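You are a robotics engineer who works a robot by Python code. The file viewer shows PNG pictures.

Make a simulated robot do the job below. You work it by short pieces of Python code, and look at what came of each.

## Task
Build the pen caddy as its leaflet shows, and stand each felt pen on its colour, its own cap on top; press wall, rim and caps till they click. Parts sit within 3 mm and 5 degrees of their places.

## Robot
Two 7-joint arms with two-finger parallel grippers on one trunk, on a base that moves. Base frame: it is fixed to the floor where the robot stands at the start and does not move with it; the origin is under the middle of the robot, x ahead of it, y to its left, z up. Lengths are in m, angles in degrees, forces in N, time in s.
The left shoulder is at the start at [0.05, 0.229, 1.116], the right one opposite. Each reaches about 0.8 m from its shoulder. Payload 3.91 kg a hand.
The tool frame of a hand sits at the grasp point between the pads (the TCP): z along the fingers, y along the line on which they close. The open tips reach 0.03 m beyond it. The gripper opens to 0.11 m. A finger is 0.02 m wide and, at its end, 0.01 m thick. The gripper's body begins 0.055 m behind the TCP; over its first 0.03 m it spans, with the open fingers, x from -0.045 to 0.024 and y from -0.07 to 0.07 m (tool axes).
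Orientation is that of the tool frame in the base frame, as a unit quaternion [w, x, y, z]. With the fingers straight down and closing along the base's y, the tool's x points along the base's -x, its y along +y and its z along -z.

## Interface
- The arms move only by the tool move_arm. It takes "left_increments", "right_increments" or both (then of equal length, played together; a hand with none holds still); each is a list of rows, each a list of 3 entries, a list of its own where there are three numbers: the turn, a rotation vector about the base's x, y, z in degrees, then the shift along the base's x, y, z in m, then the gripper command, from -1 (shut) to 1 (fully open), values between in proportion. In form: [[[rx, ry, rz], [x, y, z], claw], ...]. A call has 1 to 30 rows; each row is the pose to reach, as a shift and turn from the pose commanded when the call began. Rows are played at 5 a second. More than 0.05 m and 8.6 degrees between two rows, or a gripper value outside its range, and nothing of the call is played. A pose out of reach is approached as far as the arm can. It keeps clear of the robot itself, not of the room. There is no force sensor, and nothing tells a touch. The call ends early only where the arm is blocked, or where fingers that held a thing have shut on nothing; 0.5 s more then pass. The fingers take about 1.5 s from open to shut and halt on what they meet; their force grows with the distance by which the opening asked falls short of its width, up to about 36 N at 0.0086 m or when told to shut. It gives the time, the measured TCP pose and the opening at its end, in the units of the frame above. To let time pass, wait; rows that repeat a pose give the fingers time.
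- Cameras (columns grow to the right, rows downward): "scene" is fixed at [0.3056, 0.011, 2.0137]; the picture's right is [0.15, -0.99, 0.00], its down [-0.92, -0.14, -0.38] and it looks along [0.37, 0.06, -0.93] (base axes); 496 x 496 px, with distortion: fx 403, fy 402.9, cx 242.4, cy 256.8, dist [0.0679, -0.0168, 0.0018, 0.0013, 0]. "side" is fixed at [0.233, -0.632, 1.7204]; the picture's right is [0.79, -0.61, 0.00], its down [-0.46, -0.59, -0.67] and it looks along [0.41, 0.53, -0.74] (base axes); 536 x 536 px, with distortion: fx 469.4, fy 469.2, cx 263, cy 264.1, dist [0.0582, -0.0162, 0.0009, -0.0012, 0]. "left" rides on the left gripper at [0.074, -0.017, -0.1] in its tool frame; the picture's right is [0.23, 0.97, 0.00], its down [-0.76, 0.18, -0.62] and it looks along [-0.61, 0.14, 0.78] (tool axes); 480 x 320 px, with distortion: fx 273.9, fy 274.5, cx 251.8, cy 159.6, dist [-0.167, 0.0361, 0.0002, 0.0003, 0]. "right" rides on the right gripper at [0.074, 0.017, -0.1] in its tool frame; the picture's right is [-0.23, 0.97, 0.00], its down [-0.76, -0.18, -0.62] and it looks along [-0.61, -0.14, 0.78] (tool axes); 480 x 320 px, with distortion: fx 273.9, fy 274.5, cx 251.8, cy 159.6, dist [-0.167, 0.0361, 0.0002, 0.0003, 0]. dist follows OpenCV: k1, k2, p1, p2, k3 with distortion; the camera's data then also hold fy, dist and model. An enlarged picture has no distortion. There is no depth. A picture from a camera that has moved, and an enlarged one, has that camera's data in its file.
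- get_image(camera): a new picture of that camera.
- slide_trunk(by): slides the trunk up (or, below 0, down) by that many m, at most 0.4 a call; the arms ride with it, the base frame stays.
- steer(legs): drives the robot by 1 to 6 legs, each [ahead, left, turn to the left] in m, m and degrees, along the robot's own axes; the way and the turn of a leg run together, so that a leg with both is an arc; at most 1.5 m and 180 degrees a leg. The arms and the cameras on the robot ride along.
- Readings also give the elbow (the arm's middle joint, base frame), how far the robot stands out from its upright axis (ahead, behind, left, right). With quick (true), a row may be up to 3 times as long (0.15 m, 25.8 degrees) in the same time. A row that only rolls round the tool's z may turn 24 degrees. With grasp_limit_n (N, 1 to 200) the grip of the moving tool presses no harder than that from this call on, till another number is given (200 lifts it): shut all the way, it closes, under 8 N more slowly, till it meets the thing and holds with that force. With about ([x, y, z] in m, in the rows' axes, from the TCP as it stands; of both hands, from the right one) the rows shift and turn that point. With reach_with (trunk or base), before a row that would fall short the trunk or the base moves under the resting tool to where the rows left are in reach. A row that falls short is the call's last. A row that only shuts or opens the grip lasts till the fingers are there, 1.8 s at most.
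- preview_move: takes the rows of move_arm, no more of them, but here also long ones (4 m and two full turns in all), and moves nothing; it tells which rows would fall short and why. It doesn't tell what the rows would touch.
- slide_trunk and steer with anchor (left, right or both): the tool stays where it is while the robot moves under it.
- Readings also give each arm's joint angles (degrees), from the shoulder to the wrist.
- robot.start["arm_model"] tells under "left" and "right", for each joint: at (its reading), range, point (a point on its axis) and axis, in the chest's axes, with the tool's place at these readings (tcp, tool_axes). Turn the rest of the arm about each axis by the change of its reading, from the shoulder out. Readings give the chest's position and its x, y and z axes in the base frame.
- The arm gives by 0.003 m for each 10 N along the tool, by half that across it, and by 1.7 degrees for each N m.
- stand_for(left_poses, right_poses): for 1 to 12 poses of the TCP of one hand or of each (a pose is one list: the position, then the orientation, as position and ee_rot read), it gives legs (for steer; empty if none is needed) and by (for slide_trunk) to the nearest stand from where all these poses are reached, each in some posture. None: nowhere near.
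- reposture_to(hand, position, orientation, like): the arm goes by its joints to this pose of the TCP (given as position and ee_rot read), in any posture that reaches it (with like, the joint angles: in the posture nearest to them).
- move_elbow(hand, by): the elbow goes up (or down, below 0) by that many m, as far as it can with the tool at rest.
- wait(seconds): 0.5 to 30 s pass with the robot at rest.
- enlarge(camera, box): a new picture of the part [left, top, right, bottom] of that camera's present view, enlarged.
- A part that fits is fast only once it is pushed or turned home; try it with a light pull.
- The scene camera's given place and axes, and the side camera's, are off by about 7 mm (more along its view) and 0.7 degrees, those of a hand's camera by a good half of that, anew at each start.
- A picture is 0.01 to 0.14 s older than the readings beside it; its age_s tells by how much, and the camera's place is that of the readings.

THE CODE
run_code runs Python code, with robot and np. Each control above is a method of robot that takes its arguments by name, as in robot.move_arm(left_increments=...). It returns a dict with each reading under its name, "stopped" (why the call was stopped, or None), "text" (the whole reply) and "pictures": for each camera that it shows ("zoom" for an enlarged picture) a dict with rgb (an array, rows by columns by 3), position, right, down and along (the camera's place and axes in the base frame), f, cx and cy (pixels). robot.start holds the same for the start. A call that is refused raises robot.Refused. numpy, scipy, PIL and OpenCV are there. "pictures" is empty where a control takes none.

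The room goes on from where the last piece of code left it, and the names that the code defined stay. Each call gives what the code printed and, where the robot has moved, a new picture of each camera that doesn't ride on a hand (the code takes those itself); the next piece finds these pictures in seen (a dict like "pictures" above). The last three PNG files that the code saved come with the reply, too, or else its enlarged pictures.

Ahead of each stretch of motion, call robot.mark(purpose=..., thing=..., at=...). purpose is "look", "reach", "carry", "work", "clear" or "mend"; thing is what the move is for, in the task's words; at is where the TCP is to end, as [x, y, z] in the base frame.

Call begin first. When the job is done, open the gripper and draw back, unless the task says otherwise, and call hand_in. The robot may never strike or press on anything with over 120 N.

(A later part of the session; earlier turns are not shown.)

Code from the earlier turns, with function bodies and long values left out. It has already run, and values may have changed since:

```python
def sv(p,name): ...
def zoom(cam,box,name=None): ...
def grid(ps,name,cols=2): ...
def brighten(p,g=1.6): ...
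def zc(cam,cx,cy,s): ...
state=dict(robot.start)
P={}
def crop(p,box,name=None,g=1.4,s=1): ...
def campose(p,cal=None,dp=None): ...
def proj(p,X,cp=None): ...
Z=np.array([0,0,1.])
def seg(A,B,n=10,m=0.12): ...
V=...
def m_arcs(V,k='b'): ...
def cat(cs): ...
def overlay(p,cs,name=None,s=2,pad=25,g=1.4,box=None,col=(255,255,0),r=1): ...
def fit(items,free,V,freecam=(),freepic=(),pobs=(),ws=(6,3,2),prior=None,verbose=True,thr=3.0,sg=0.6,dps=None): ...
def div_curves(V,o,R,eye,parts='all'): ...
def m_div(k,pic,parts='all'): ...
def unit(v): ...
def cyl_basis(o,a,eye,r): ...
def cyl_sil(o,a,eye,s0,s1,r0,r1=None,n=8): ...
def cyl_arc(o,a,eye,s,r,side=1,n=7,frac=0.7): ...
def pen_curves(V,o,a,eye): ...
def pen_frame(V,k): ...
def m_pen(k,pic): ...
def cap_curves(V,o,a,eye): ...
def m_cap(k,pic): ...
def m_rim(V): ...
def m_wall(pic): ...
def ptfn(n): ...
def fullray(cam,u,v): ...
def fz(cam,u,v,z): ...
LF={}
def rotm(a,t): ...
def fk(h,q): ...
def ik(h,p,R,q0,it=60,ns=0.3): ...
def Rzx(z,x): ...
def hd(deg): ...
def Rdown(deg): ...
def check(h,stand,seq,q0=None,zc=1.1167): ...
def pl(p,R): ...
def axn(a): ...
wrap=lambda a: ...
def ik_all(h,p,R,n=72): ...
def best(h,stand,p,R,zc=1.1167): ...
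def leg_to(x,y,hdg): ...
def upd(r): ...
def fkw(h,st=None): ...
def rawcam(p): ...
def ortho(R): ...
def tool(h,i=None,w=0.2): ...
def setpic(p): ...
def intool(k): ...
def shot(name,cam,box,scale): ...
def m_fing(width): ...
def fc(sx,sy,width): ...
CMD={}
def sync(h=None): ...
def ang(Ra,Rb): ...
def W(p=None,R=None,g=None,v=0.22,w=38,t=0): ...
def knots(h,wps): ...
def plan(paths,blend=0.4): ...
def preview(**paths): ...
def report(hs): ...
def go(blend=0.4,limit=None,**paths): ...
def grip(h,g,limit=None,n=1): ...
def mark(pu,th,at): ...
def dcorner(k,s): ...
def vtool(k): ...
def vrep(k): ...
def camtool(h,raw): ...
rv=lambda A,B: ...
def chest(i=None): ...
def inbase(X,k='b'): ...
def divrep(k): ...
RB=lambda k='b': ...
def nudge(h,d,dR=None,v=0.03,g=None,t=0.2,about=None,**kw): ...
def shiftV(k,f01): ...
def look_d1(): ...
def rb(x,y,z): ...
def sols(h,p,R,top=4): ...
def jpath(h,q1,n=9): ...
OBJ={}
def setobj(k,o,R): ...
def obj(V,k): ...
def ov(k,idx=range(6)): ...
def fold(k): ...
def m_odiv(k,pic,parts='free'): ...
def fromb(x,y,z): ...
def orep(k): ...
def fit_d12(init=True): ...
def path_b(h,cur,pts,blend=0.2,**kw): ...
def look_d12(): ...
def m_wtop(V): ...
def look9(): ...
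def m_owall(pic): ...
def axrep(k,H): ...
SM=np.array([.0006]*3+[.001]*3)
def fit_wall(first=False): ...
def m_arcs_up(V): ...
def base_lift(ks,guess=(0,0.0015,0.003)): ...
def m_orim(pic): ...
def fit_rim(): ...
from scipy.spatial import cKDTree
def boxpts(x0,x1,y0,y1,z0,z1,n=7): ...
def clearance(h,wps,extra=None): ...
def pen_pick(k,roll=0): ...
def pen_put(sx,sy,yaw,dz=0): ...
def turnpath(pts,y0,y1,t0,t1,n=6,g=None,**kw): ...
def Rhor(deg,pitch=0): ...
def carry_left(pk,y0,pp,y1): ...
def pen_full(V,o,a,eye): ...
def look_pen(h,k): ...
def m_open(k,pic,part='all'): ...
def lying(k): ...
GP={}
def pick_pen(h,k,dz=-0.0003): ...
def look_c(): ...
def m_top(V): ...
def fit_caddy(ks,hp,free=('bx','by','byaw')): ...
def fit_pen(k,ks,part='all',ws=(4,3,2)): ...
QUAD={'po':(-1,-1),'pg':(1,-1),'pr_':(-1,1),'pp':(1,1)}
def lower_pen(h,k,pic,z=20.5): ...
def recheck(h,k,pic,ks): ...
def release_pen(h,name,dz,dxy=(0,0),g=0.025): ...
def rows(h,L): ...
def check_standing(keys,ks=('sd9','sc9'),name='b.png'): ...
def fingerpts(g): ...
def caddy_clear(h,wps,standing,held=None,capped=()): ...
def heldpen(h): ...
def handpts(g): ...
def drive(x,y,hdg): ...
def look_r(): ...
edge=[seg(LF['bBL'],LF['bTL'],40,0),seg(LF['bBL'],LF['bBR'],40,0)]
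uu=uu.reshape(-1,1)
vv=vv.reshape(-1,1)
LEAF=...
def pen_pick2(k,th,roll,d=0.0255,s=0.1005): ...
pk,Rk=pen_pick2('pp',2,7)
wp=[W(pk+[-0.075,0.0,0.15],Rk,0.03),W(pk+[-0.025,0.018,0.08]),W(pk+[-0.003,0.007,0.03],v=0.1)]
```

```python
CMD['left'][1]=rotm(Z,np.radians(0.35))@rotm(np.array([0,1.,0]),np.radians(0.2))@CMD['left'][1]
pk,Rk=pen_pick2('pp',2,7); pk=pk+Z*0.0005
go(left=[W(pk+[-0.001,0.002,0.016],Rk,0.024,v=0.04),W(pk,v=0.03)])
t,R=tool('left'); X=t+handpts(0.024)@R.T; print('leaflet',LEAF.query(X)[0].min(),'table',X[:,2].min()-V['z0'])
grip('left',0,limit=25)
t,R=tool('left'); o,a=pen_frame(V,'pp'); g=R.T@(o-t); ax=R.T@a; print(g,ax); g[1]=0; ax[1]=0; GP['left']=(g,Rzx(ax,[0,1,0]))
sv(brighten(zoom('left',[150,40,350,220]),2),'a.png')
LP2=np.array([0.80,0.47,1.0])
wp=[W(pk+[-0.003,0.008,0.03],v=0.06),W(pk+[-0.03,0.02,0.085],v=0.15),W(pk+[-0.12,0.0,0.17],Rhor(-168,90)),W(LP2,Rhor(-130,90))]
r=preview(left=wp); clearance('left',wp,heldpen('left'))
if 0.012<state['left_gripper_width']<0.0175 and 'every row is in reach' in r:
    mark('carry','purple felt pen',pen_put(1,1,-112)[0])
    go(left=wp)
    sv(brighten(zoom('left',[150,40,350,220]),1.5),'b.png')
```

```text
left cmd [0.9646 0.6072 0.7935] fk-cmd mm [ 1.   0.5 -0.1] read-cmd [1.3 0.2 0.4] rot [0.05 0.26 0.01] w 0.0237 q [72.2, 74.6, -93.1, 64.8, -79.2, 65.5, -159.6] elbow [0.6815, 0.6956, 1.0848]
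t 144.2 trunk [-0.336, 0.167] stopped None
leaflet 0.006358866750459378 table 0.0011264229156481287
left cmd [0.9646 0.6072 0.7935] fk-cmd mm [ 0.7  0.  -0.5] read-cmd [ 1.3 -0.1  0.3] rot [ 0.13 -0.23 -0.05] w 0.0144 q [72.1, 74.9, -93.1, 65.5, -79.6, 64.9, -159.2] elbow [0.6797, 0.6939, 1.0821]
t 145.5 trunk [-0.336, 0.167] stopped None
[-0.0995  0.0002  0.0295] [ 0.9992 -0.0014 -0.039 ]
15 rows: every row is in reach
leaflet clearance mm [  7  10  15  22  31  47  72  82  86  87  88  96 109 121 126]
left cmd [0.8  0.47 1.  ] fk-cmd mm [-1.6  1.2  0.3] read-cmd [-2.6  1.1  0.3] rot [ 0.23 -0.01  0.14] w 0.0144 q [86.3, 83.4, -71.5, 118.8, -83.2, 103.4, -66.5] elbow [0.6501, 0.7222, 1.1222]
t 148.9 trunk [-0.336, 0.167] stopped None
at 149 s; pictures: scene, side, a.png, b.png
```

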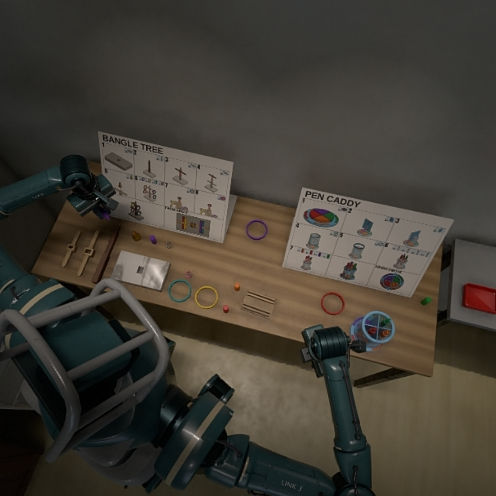

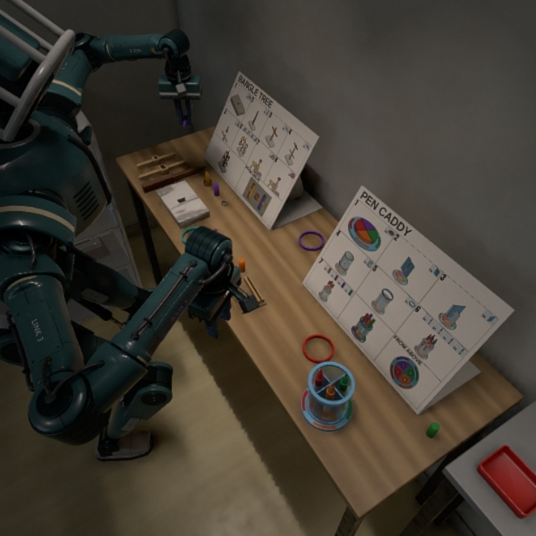

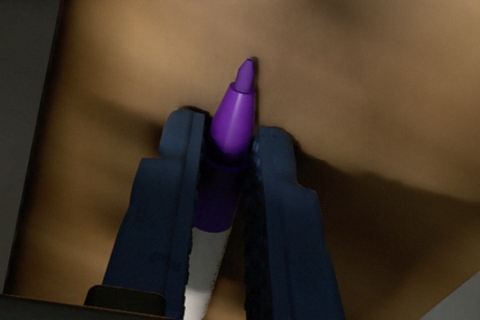

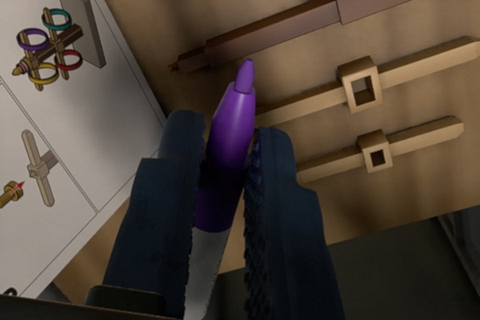

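```python
drive(0.24,-0.16,-15)
def pen_put2(h,k,yaw,dz):
    g,Rg=GP[h]; th=np.degrees(np.arcsin(-Rg[2,2])); R=Rhor(yaw,th); sx,sy=QUAD[k]
    return fromb(17.3*sx,17.3*sy,18+dz)-R@g,R,th
pp,Rp,th=pen_put2('left','pp',-110,96); p0=CMD['left'][0]; y0=np.degrees(np.arctan2(CMD['left'][1][1,0],CMD['left'][1][0,0]))
wp=turnpath([p0,pp+[0.025,0.07,0.025],pp+Z*0.015],y0,-110,90,th)+[W(pp,v=0.08)]
r=preview(left=wp+[W(pp-Z*0.096)]); clearance('left',wp+[W(pp-Z*0.096)],heldpen('left')); c=caddy_clear('left',wp+[W(pp-Z*0.09)],['po','pg','pr_'],heldpen('left'))
if 'every row is in reach' in r and c>0.003:
    go(left=wp)
    def look_l():
        shot('l9','left',[160,30,340,240],3); shot('sd9','side',[285,325,380,424],6); shot('sc9','scene',[340,280,425,362],6)
    look_l(); t,Rt=vtool('l9'); setobj('pp',t+Rt@GP['left'][0],Rt@GP['left'][1]); axrep('pp',0.11)
    its=fit_pen('pp',['sd9','sc9'],ws=(5,3,2))
    fit([('l9',m_open('pp','l9'))],[],V,freepic=['l9'],ws=(6,3,2),dps=np.array([.001]*3+[.001]*3)); vrep('l9')
    its=fit_pen('pp',['l9','sd9','sc9'],ws=(3,2))
    grid([overlay(P[k],fn(V),s=550,pad=100) for k,fn in its],'a.png',3)
```

```text
[0.2415, -0.1507, -15.9] [0.241, -0.1489, 1.1156]
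left cmd [0.6837 0.1207 1.    ] fk-cmd mm [-1.5  2.1 -0.4] read-cmd [-1.9  1.7  0. ] rot [ 0.16 -0.01  0.13] w 0.0144 q [86.3, 83.6, -71.5, 118.7, -83.2, 103.3, -66.8] elbow [0.4853, 0.3418, 1.1197]
right cmd [ 0.4972 -0.5636  0.98  ] fk-cmd mm [2.9 0.9 0.1] read-cmd [3.  1.6 0.2] rot [ 0.04 -0.43  0.08] w 0.0346 q [71.6, 75.2, -58.4, 122.1, 93.2, -103.7, -96.3] elbow [0.2414, -0.6907, 1.0962]
t 153.3 trunk [-0.337, 0.166] stopped None
17 rows: every row is in reach
leaflet clearance mm [210 206 203 206 189 170 160 160 158 152 146 135 127 114  95  79  73]
hand-caddy 6.9 mm, to standing pens 7.9 mm, held over rim 11.6 mm
left cmd [ 0.6381 -0.3164  0.9742] fk-cmd mm [-0.6  1.4 -0.1] read-cmd [-0.3  1.7  1.3] rot [ 0.2   0.06 -0.3 ] w 0.0144 q [50.6, 32.0, -63.0, 99.5, -45.9, 38.7, -73.9] elbow [0.596, 0.1444, 0.951]
t 156.8 trunk [-0.337, 0.166] stopped None
pp bottom mm [ 16.37  19.19 113.99] top [ 16.51  18.81 223.99] tilt 0.21
pp_0=0.0001(0.09), pp_1=0.0008(0.07), pp_2=0.0004(0.12), pp_3=-0.0010(0.89), pp_4=-0.0010(1.04)
sd9:61/62 0.24; sc9:56/62 0.34
pp bottom mm [ 16.42  20.03 114.41] top [ 16.44  19.75 224.41] tilt 0.14

l9:41/62 0.25
l9 vision [ 0.6368 -0.3153  0.9735] fk-vis [0.7 0.4 0.6] [ 0.    0.03 -0.  ] read-vis [1.  0.6 2. ] [ 0.03 -0.03  0.02] chest [0.2407, -0.1489, 1.1159]
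pp_0=0.0000(0.06), pp_1=0.0000(0.06), pp_2=-0.0000(0.05), pp_3=0.0003(0.83), pp_4=-0.0002(0.65)
l9:45/62 0.27; sd9:61/62 0.22; sc9:56/62 0.35
pp bottom mm [ 16.45  20.05 114.41] top [ 16.44  19.74 224.41] tilt 0.16
at 157 s; pictures: scene, side, a.png
```

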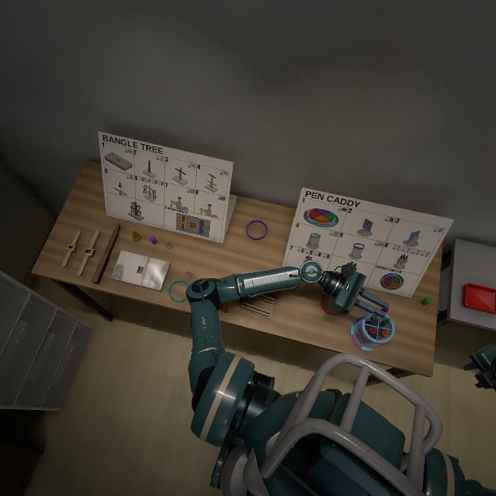

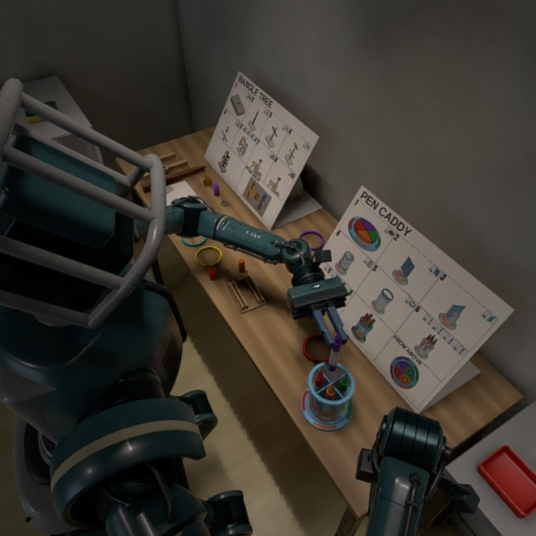

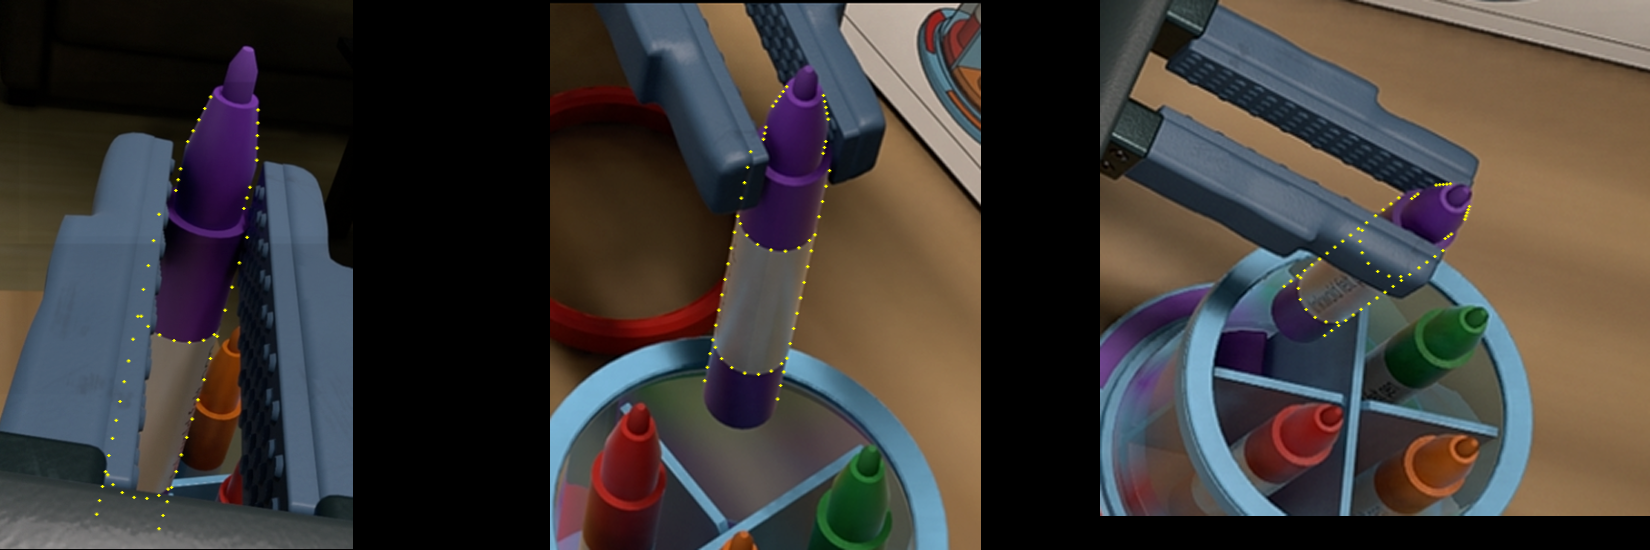

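```python
CMD['left'][0]=CMD['left'][0]+np.array([-1.3,1.2,-0.3])*1e-3
lower_pen('left','pp','l9')
look_l(); recheck('left','pp','l9',['l9','sd9','sc9'])
```

```text
turn [-0.1619  0.0152  0.    ] to [ 0.6374 -0.3182  0.8796]
left cmd [ 0.6374 -0.3182  0.8796] fk-cmd mm [1.1 1.1 0.2] read-cmd [1.8 1.4 1.8] rot [ 0.18  0.02 -0.3 ] w 0.0144 q [40.1, 27.2, -61.2, 88.5, -45.5, 44.5, -88.6] elbow [0.5661, 0.1288, 0.9083]
t 158.8 trunk [-0.337, 0.166] stopped None
bx=0.6109(0.03), by=-0.3565(0.03), byaw=-0.0725(0.91)
l9:12/112 0.97; sd9:65/112 0.18; sc9:84/112 0.10; l9:55/96 0.53; sd9:84/96 0.47; sc9:88/96 0.32
l9 vision [ 0.6381 -0.3175  0.8793] fk-vis [0.4 0.4 0.6] [ 0.06 -0.07 -0.02] read-vis [1.1 0.7 2.1] [-0.03 -0.04 -0.13] chest [0.2407, -0.1489, 1.1159]
pp bottom mm [17.85 17.92 20.19] top [ 17.89  17.72 130.19] tilt 0.11
pp_0=-0.0006(0.24), pp_1=-0.0011(0.31), pp_2=-0.0002(0.05), pp_3=-0.0081(3.07), pp_4=0.0041(2.34)
l9:33/46 0.30; sd9:44/46 0.51; sc9:42/46 0.47
pp bottom mm [17.36 16.77 19.97] top [ 17.79  17.48 129.97] tilt 0.43
finger low edge mm 107.85263908216159
at 159 s; pictures: scene, side, a.png
```

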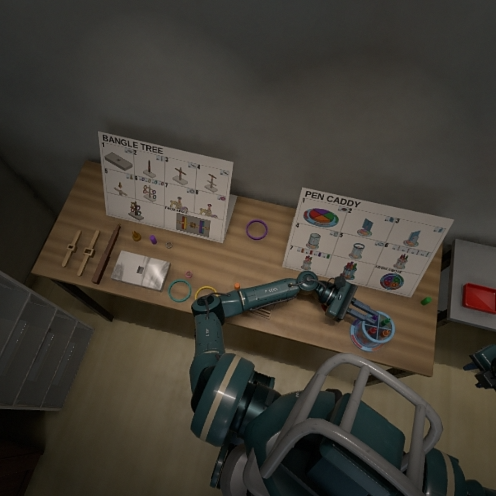

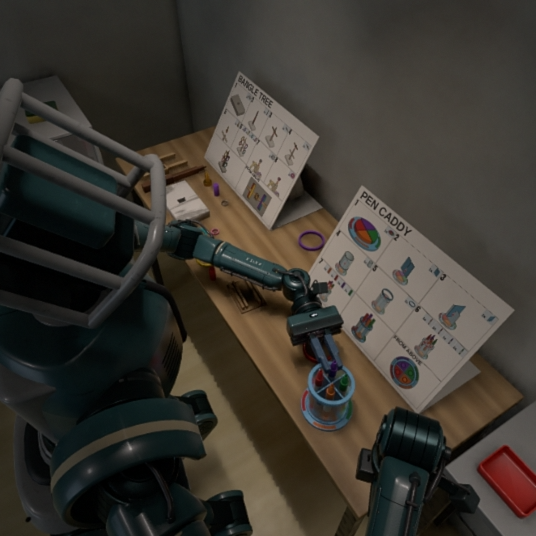

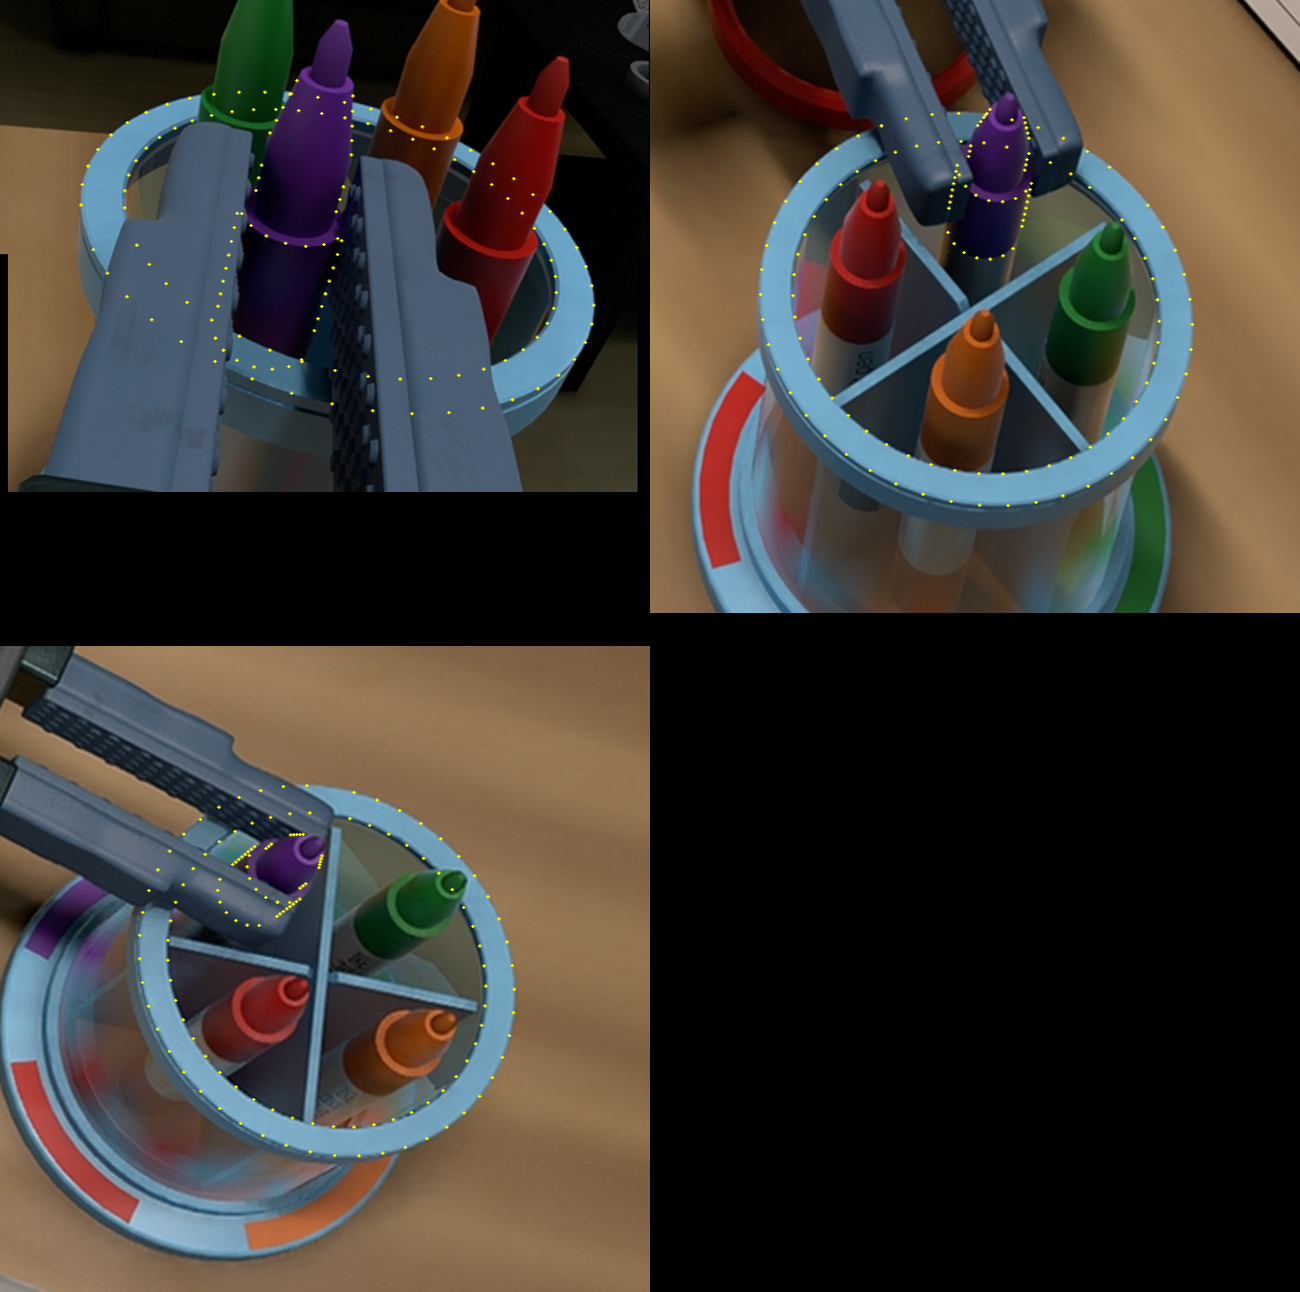

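```python
release_pen('left','purple felt pen',-1.6,(-0.2,-0.1),0.023)
p0,R0c,_=CMD['left']
BY=np.degrees(V['byaw'])
def cap_pick(k): return np.array([V[k+'x'],V[k+'y'],V['z0']+0.042])
pk=cap_pick('co'); YO=BY-135
pb=p0-R0c[:,2]*0.025+Z*0.03
wl=[W(pb,v=0.06)]+turnpath([pb,pb+[0.015,0.05,0.03],pk+[0,-0.08,0.12],pk+Z*0.07],-110,YO,th,90,n=8,g=(0.023,0.034))+[W(pk+Z*0.036,v=0.1)]
r=preview(left=wl+[W(pk)]); clearance('left',wl); c=caddy_clear('left',wl,['po','pg','pr_'])
def m_ocap(k,pic,top=True):
    eye=campose(P[pic])[0]
    def fn(V):
        o,R=obj(V,k); a=R[:,2]
        return [cyl_arc(o,a,eye,V['cH'],V['crt'],0,16),cyl_arc(o,a,eye,0.0,V['cr'],1,9)]+cyl_sil(o,a,eye,0.002,0.024,V['cr'],None,8)
    return fn
def look_cap(h,k):
    n=h[0]+'p'; shot(n,h,[190,40,310,180],3); b=np.array([V[k+'x'],V[k+'y']])
    fit([(n,m_cap(k,n))],[k+'x',k+'y'],V,ws=(6,3,2),thr=2); print('change mm',(np.array([V[k+'x'],V[k+'y']])-b)*1e3)
    overlay(P[n],m_cap(k,n)(V),'a.png',s=1.5,box=[0,0,900,900])
if 'every row is in reach' in r:
    mark('reach','orange cap',pk)
    go(left=wl); look_cap('left','co')
    check_standing(['po','pg','pr_','pp'])
```

```text
left cmd [ 0.6372 -0.3182  0.878 ] fk-cmd mm [1.1 1.1 0.4] read-cmd [-0.1  1.3  1.6] rot [ 0.28  0.07 -0.22] w 0.0144 q [40.0, 27.2, -61.3, 88.4, -45.5, 44.4, -88.7] elbow [0.5671, 0.1279, 0.9055]
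t 159.4 trunk [-0.337, 0.166] stopped None
left cmd [ 0.6372 -0.3182  0.878 ] fk-cmd mm [0.6 1.  0.7] read-cmd [-0.5  1.1  1.7] rot [ 0.28 -0.04 -0.27] w 0.023 q [40.0, 27.2, -61.3, 88.5, -45.6, 44.4, -88.7] elbow [0.5671, 0.1279, 0.9055]
t 160.4 trunk [-0.337, 0.166] stopped None
21 rows: every row is in reach
leaflet clearance mm [ 75  77  80  83  90 101 111 115 118 120 122 123 127 135 140 146 154 154 149 147]
hand-caddy 1.5 mm, to standing pens 3.4 mm, held over rim 9000.0 mm
left cmd [0.695  0.0666 0.8377] fk-cmd mm [ 0.2  0.6 -0.8] read-cmd [-0.1  0.8 -1.3] rot [-0.02  0.   -0.06] w 0.0348 q [66.9, 73.2, -81.0, 116.3, -101.8, 81.2, -80.0] elbow [0.5264, 0.3107, 1.0743]
t 164.8 trunk [-0.337, 0.166] stopped None
cox=0.6952(0.05), coy=0.0656(0.04)
lp:30/30 0.74
change mm [ 0.197  -1.0063]
bx=0.6108(0.03), by=-0.3565(0.03), byaw=-0.0708(0.94)
sd9:66/112 0.19; sc9:91/112 0.14; sd9:94/96 0.52; sc9:95/96 0.34
po_0=-0.0002(0.04), po_1=-0.0004(0.04)
sd9:45/46 0.21; sc9:46/46 0.19
po bottom mm [-17.5  -17.77  18.  ] top [-17.5  -17.77 128.  ] tilt 0.0
pg_0=-0.0001(0.05), pg_1=-0.0000(0.04)
sd9:46/46 0.52; sc9:45/46 0.28
pg bottom mm [ 17.2  -17.35  18.  ] top [ 17.2  -17.35 128.  ] tilt 0.0
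pr__0=0.0004(0.04), pr__1=-0.0002(0.04)
sd9:46/46 0.63; sc9:46/46 0.15
pr_ bottom mm [-16.85  17.09  18.  ] top [-16.85  17.09 128.  ] tilt 0.0
pp_0=-0.0005(0.05), pp_1=0.0000(0.04)
sd9:46/46 0.48; sc9:45/46 0.30
pp bottom mm [16.83 17.3  18.  ] top [ 16.83  17.3  128.  ] tilt 0.0
at 165 s; pictures: scene, side, a.png, b.png
```

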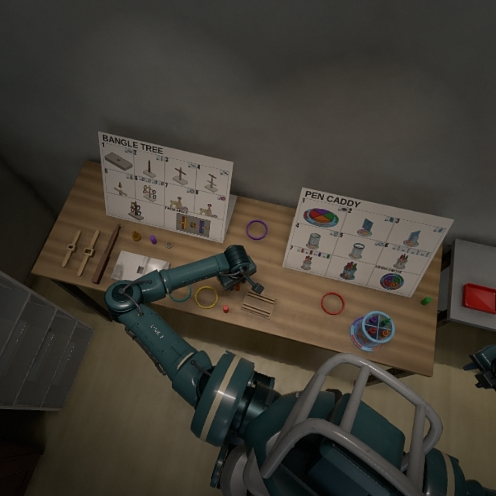

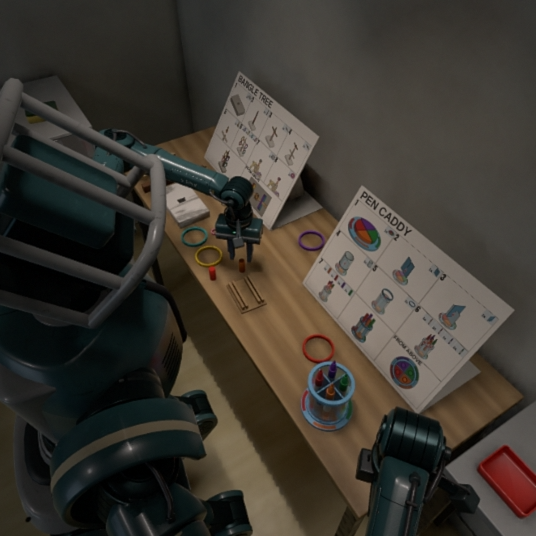

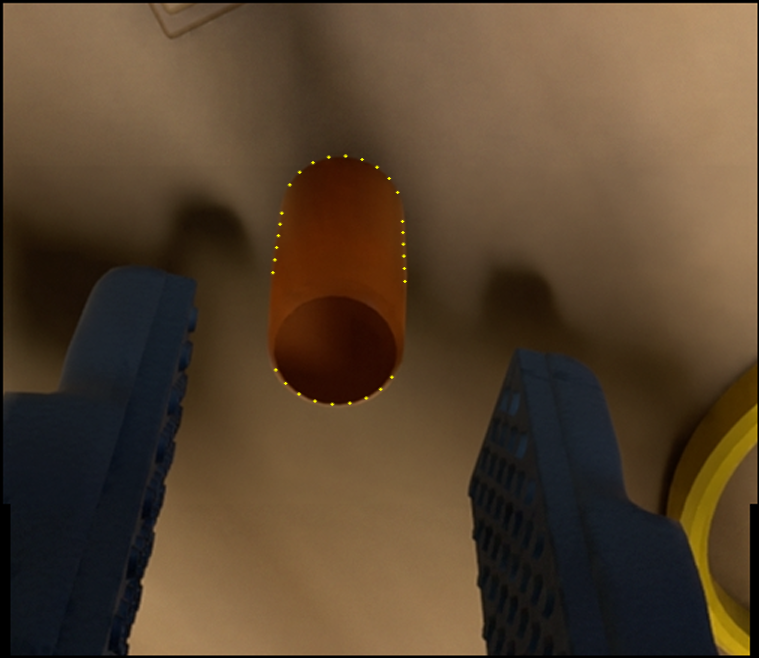

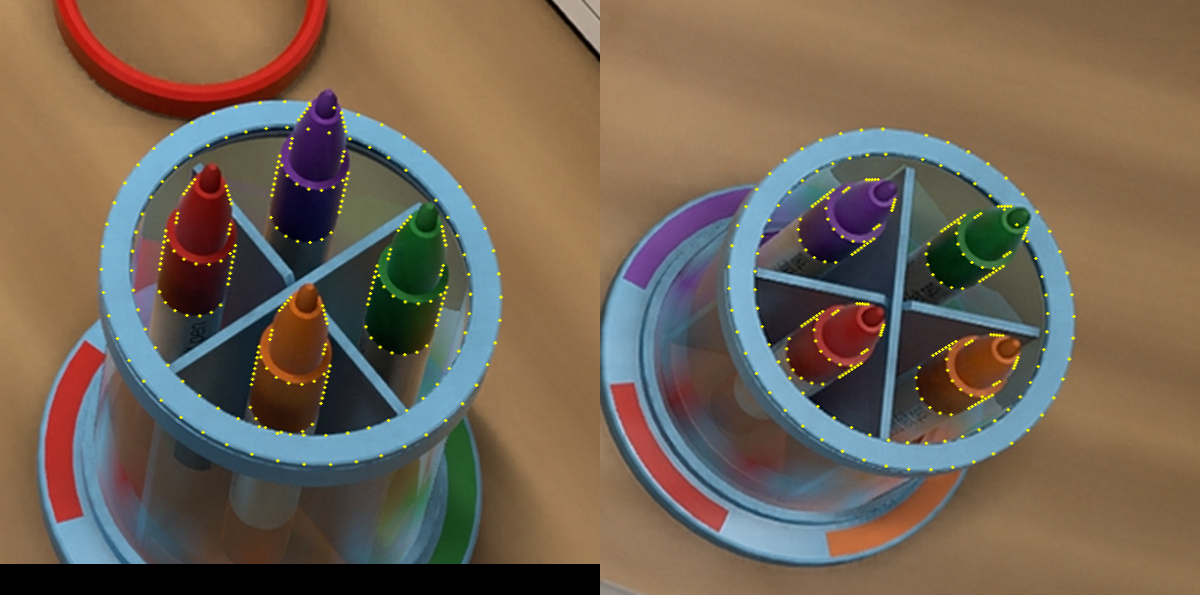

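```python
PEN={'co':'po','cr_':'pr_','cp':'pp','cg':'pg'}; CNAME={'co':'orange cap','cr_':'red cap','cp':'purple cap','cg':'green cap'}
CAPPED=[]; GC={}
def heldcap(h): return GC[h][0]+np.linspace(0,0.039,5)[:,None]*GC[h][1][:,2]
def pick_cap(h,k):
    pk=cap_pick(k); go(**{h:[W(pk,None,0.03,v=0.07)]}); grip(h,0,limit=28)
    t,R=tool(h); g=R.T@(np.array([V[k+'x'],V[k+'y'],V['z0']])-t); print('cap in hand',g); g[1]=0
    GC[h]=(g,Rzx([*(R.T@Z)[:1],0,-1],[1,0,0])); return pk,0.013<state[h+'_gripper_width']<0.0185
def cap_over(h,k,R,z): return OBJ[PEN[k]][0]+Z*(z-18)*1e-3-R@GC[h][0]
def look_k(h):
    shot(h[0]+'9',h,[160,0,340,190],3); shot('sd9','side',[285,335,374,424],6); shot('sc9','scene',[340,280,422,362],6)
def m_stand(pic,skip=()):
    fs=[m_open(k,pic,'top') for k in QUAD if k not in CAPPED and k not in skip]+[m_ocap(c,pic) for c in PEN if PEN[c] in CAPPED]
    return lambda V:sum([f(V) for f in fs],[])
def fit_cap(h,k,skip=()):
    n=h[0]+'9'; ks=[n,'sd9','sc9']
    fit([(n,m_top),(n,m_stand(n,skip)),(n,m_arcs,0.7)],[],V,freepic=[n],ws=(6,3,2),dps=SM,thr=2); vrep(n)
    t,Rt=vtool(n); setobj(k,t+Rt@GC[h][0],Rt@GC[h][1]); axrep(k,V['cH'])
    its=[(p,m_ocap(k,p)) for p in ks]
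    fit(its,ov(k,range(3)),V,ws=(3,2),thr=1.5,prior={f'{k}_{i}':(0,0.0005) for i in range(3)}); fold(k); axrep(k,V['cH']); axrep(PEN[k],0.11)
    print('slip',(Rt.T@(OBJ[k][0]-t)-GC[h][0])*1e3)
    grid([overlay(P[p],fn(V)+m_top(V)+m_stand(p)(V),s=600,pad=30,g=1.7) for p,fn in its],'a.png',3)
def carry_cap(h,k,pk,R,via,z=152):
    ph=cap_over(h,k,R,z)
    wp=[W(pk+Z*0.035,v=0.12)]+via(ph)+[W(ph+Z*0.022,R,v=0.15),W(ph,v=0.06)]
    r=preview(**{h:wp+[W(ph-Z*0.042)]}); clearance(h,wp); c=caddy_clear(h,wp+[W(ph-Z*0.034)],[q for q in QUAD if q!=PEN[k]],heldcap(h),CAPPED)
    assert 'every row is in reach' in r and c>0.003
    mark('carry',CNAME[k],cap_over(h,k,R,118)); go(**{h:wp})
pk,ok=pick_cap('left','co')
if ok:
    carry_cap('left','co',pk,Rdown(YO),lambda ph:[W(pk+[-0.01,-0.06,0.12]),W(ph+[0.025,0.09,0.03])])
    look_k('left'); fit_cap('left','co')
```

```text
left cmd [0.6952 0.0656 0.8017] fk-cmd mm [0.7 0.9 0.1] read-cmd [-0.3  1.4 -0.5] rot [ 0.02  0.06 -0.03] w 0.0319 q [63.2, 71.4, -82.9, 113.7, -105.3, 76.8, -79.9] elbow [0.5298, 0.3062, 1.0658]
t 166.1 trunk [-0.337, 0.166] stopped None
left cmd [0.6952 0.0656 0.8017] fk-cmd mm [ 0.1  1.  -0.5] read-cmd [-0.3  1.4 -0.6] rot [ 0.04  0.14 -0.03] w 0.016 q [63.1, 71.4, -82.9, 113.7, -105.3, 76.8, -79.9] elbow [0.5298, 0.3062, 1.0658]
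t 167.1 trunk [-0.337, 0.166] stopped None
cap in hand [ 0.0007 -0.0009  0.0415]
19 rows: every row is in reach
leaflet clearance mm [141 146 150 154 159 162 170 179 188 197 206 213 217 220 221 219 214 213]
hand-caddy 23.5 mm, to standing pens 7.0 mm, held over rim 64.9 mm
left cmd [ 0.5926 -0.3725  0.9532] fk-cmd mm [ 0.2  1.5 -0. ] read-cmd [-0.7  1.6  0.4] rot [-0.02  0.02 -0.03] w 0.016 q [89.7, -5.9, -84.8, 79.7, -91.2, 95.1, -37.9] elbow [0.6317, -0.0778, 1.1143]
t 171.0 trunk [-0.337, 0.166] stopped None

l9:65/96 0.37; l9:97/184 0.49; l9:74/112 0.31
l9 vision [ 0.5928 -0.3707  0.9532] fk-vis [-0.  -0.3 -0.1] [-0.02 -0.02  0.07] read-vis [-0.9 -0.2  0.4] [-0.13 -0.09 -0.02] chest [0.2407, -0.1489, 1.1161]
co bottom mm [-17.45 -15.93 152.03] top [-17.45 -15.99 191.68] tilt 0.08
co_0=-0.0003(0.06), co_1=-0.0003(0.06), co_2=-0.0002(0.14)
l9:30/41 0.72; sd9:37/41 0.67; sc9:22/41 1.34
co bottom mm [-17.71 -16.23 151.8 ] top [-17.71 -16.29 191.45] tilt 0.08
po bottom mm [-17.5  -17.77  18.  ] top [-17.5  -17.77 128.  ] tilt 0.0
slip [ 0.3964 -0.033   0.2346]
at 171 s; pictures: scene, side, a.png
```

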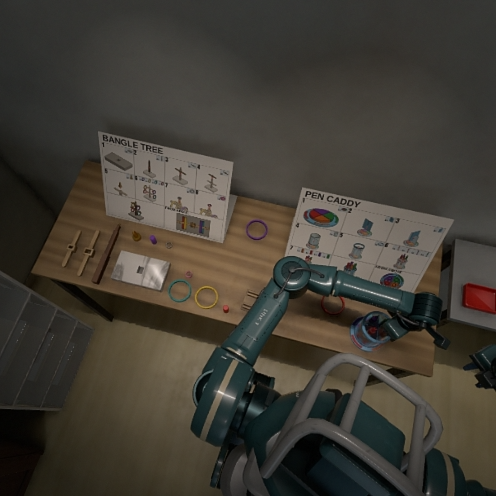

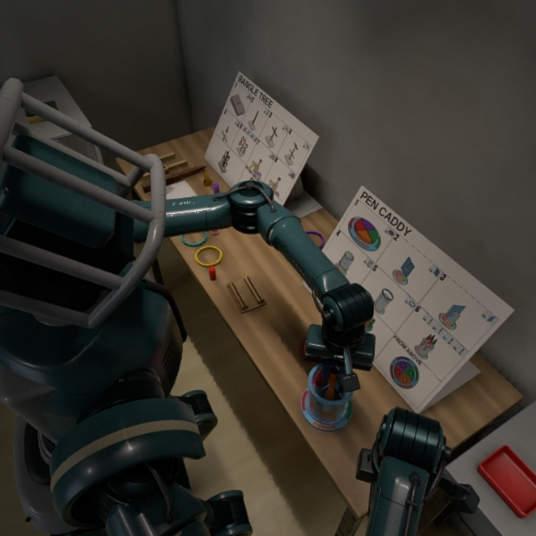

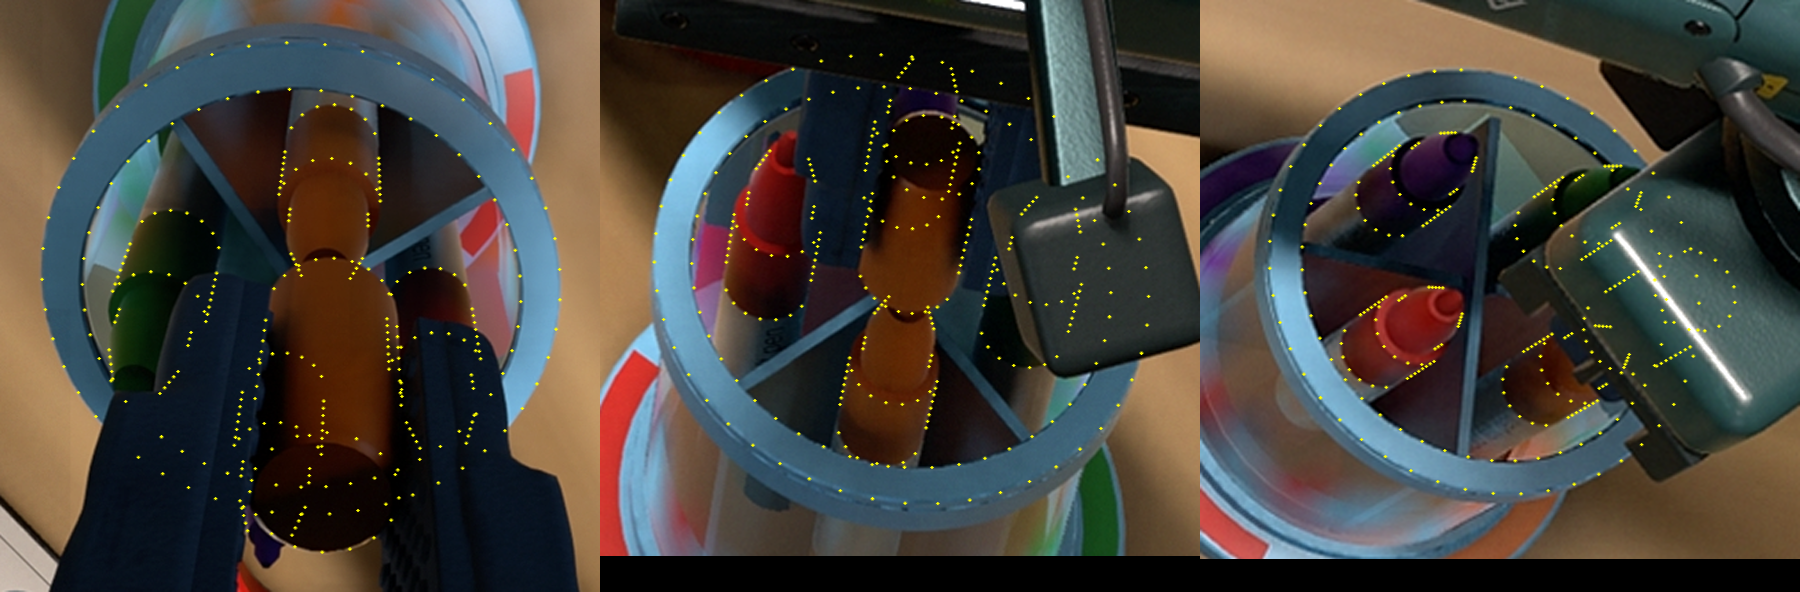

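```python
CMD['left'][0]=CMD['left'][0]+np.array([0.3,1.1,0])*1e-3
def press_cap(h,k,depth=5.5):
    n=h[0]+'9'; t,Rt=vtool(n); GC[h]=(0.5*(GC[h][0]+Rt.T@(OBJ[k][0]-t)),GC[h][1])
    cur=inbase(0.6*t+0.4*CMD[h][0]+Rt@GC[h][0])*1e3; x,y,_=inbase(OBJ[PEN[k]][0])*1e3
    mark('work',CNAME[k],cap_over(h,k,CMD[h][1],118))
    path_b(h,cur,[(x,y,147,0.02),(x,y,131,0.03),(x,y,118-depth,0.014)])
    look_k(h); fit_cap(h,k,(PEN[k],))
press_cap('left','co')
```

```text
left cmd [ 0.5929 -0.3728  0.9138] fk-cmd mm [-0.1 -0.   5.5] read-cmd [-0.7  0.6  6.6] rot [-0.11 -0.08  0.  ] w 0.016 q [86.7, -6.0, -87.7, 79.5, -93.8, 91.9, -38.0] elbow [0.6311, -0.0744, 1.1015]
t 173.5 trunk [-0.337, 0.166] stopped None

l9:63/96 0.25; l9:44/138 0.79; l9:66/112 0.16
l9 vision [ 0.5924 -0.3723  0.9195] fk-vis [ 0.3 -0.6 -0.2] [-0.01 -0.03 -0.  ] read-vis [-0.2  0.1  0.9] [ 0.04 -0.1  -0.13] chest [0.2388, -0.1468, 1.1164]
co bottom mm [-17.81 -17.73 118.17] top [-17.89 -17.7  157.81] tilt 0.12
co_0=-0.0003(0.06), co_1=-0.0003(0.06), co_2=-0.0001(0.12)
l9:28/41 0.56; sd9:31/41 0.82; sc9:20/41 0.91
co bottom mm [-18.05 -18.02 118.07] top [-18.12 -17.99 157.72] tilt 0.12
po bottom mm [-17.5  -17.77  18.  ] top [-17.5  -17.77 128.  ] tilt 0.0
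slip [ 0.3743 -0.0377  0.0948]
at 174 s; pictures: scene, side, a.png
```

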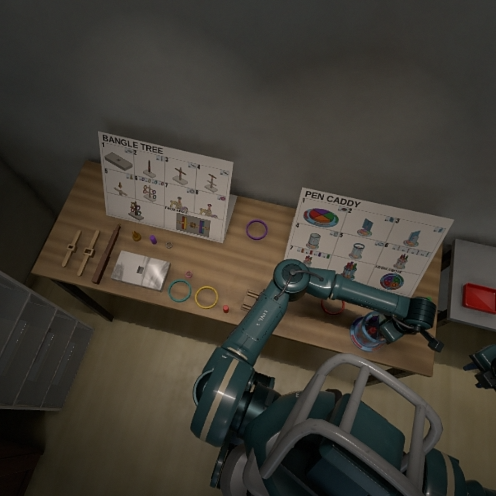

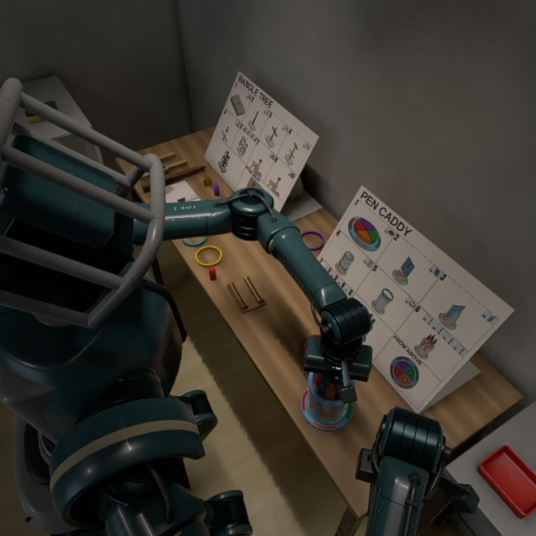

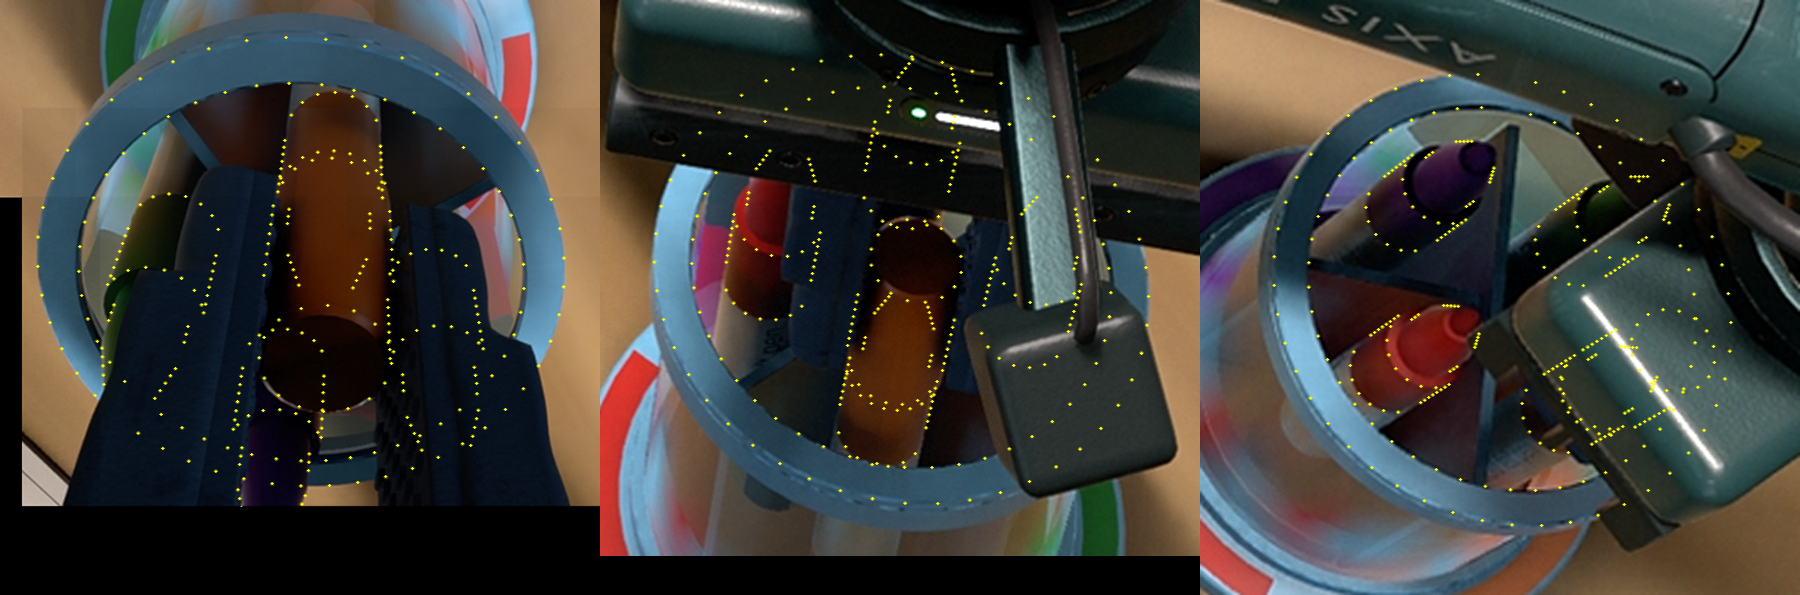

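```python
def pull_test(h,k):
    n=h[0]+'9'; before=P[n]; t,Rt=vtool(n); give=t[2]-CMD[h][0][2]; print('give',give)
    go(**{h:[W(CMD[h][0]+Z*(give+0.004),v=0.02)]},blend=0.2)
    look_k(h); fit_cap(h,k,(PEN[k],))
    o,R=OBJ[k]; eye=campose(P[n])[0]
    a=[cyl_arc(o,R[:,2],eye,-0.025,V['pr'])]; b=[cyl_arc(np.r_[o[:2],V['z0']+0.093],Z,eye,0,V['pr'])]
    uv=proj(P[n],cat(a)[0]).mean(0); box=[int(uv[0]-90),int(uv[1]-60),int(uv[0]+90),int(uv[1]+140)]
    print('band row if pen came along',proj(P[n],a[0][0])[3]-box[:2],'if not',proj(P[n],b[0][0])[3]-box[:2])
    grid([crop(before,box,g=2.5,s=3),crop(P[n],box,g=2.5,s=3),overlay(P[n],b,s=3,box=box,g=2.5)],'b.png',3)
pull_test('left','co')
```

```text
give 0.005687446978052013
left cmd [ 0.5929 -0.3728  0.9235] fk-cmd mm [-1.1  0.2  0.1] read-cmd [-1.3 -0.4  0.1] rot [ 0.06  0.04 -0.08] w 0.016 q [87.1, -6.1, -87.4, 79.5, -93.3, 92.4, -38.0] elbow [0.6296, -0.0758, 1.1034]
t 174.5 trunk [-0.337, 0.166] stopped None

l9:66/96 0.30; l9:55/138 0.94; l9:71/112 0.17
l9 vision [ 0.5924 -0.3725  0.9237] fk-vis [-0.6 -0.2 -0.1] [ 0.06  0.   -0.06] read-vis [-0.8 -0.7 -0.1] [-0.02 -0.05 -0.09] chest [0.2392, -0.1472, 1.1162]
co bottom mm [-17.92 -17.85 122.4 ] top [-17.93 -17.9  162.05] tilt 0.07
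co_0=-0.0002(0.05), co_1=-0.0004(0.05), co_2=0.0001(0.12)
l9:26/41 0.65; sd9:33/41 0.47; sc9:26/41 0.63
co bottom mm [-18.1  -18.26 122.5 ] top [-18.11 -18.31 162.14] tilt 0.07
po bottom mm [-17.5  -17.77  18.  ] top [-17.5  -17.77 128.  ] tilt 0.0
slip [ 0.4112 -0.1597 -0.0935]
band row if pen came along [90.9308 50.6787] if not [91.1533 42.139 ]
at 175 s; pictures: scene, side, a.png, b.png
```

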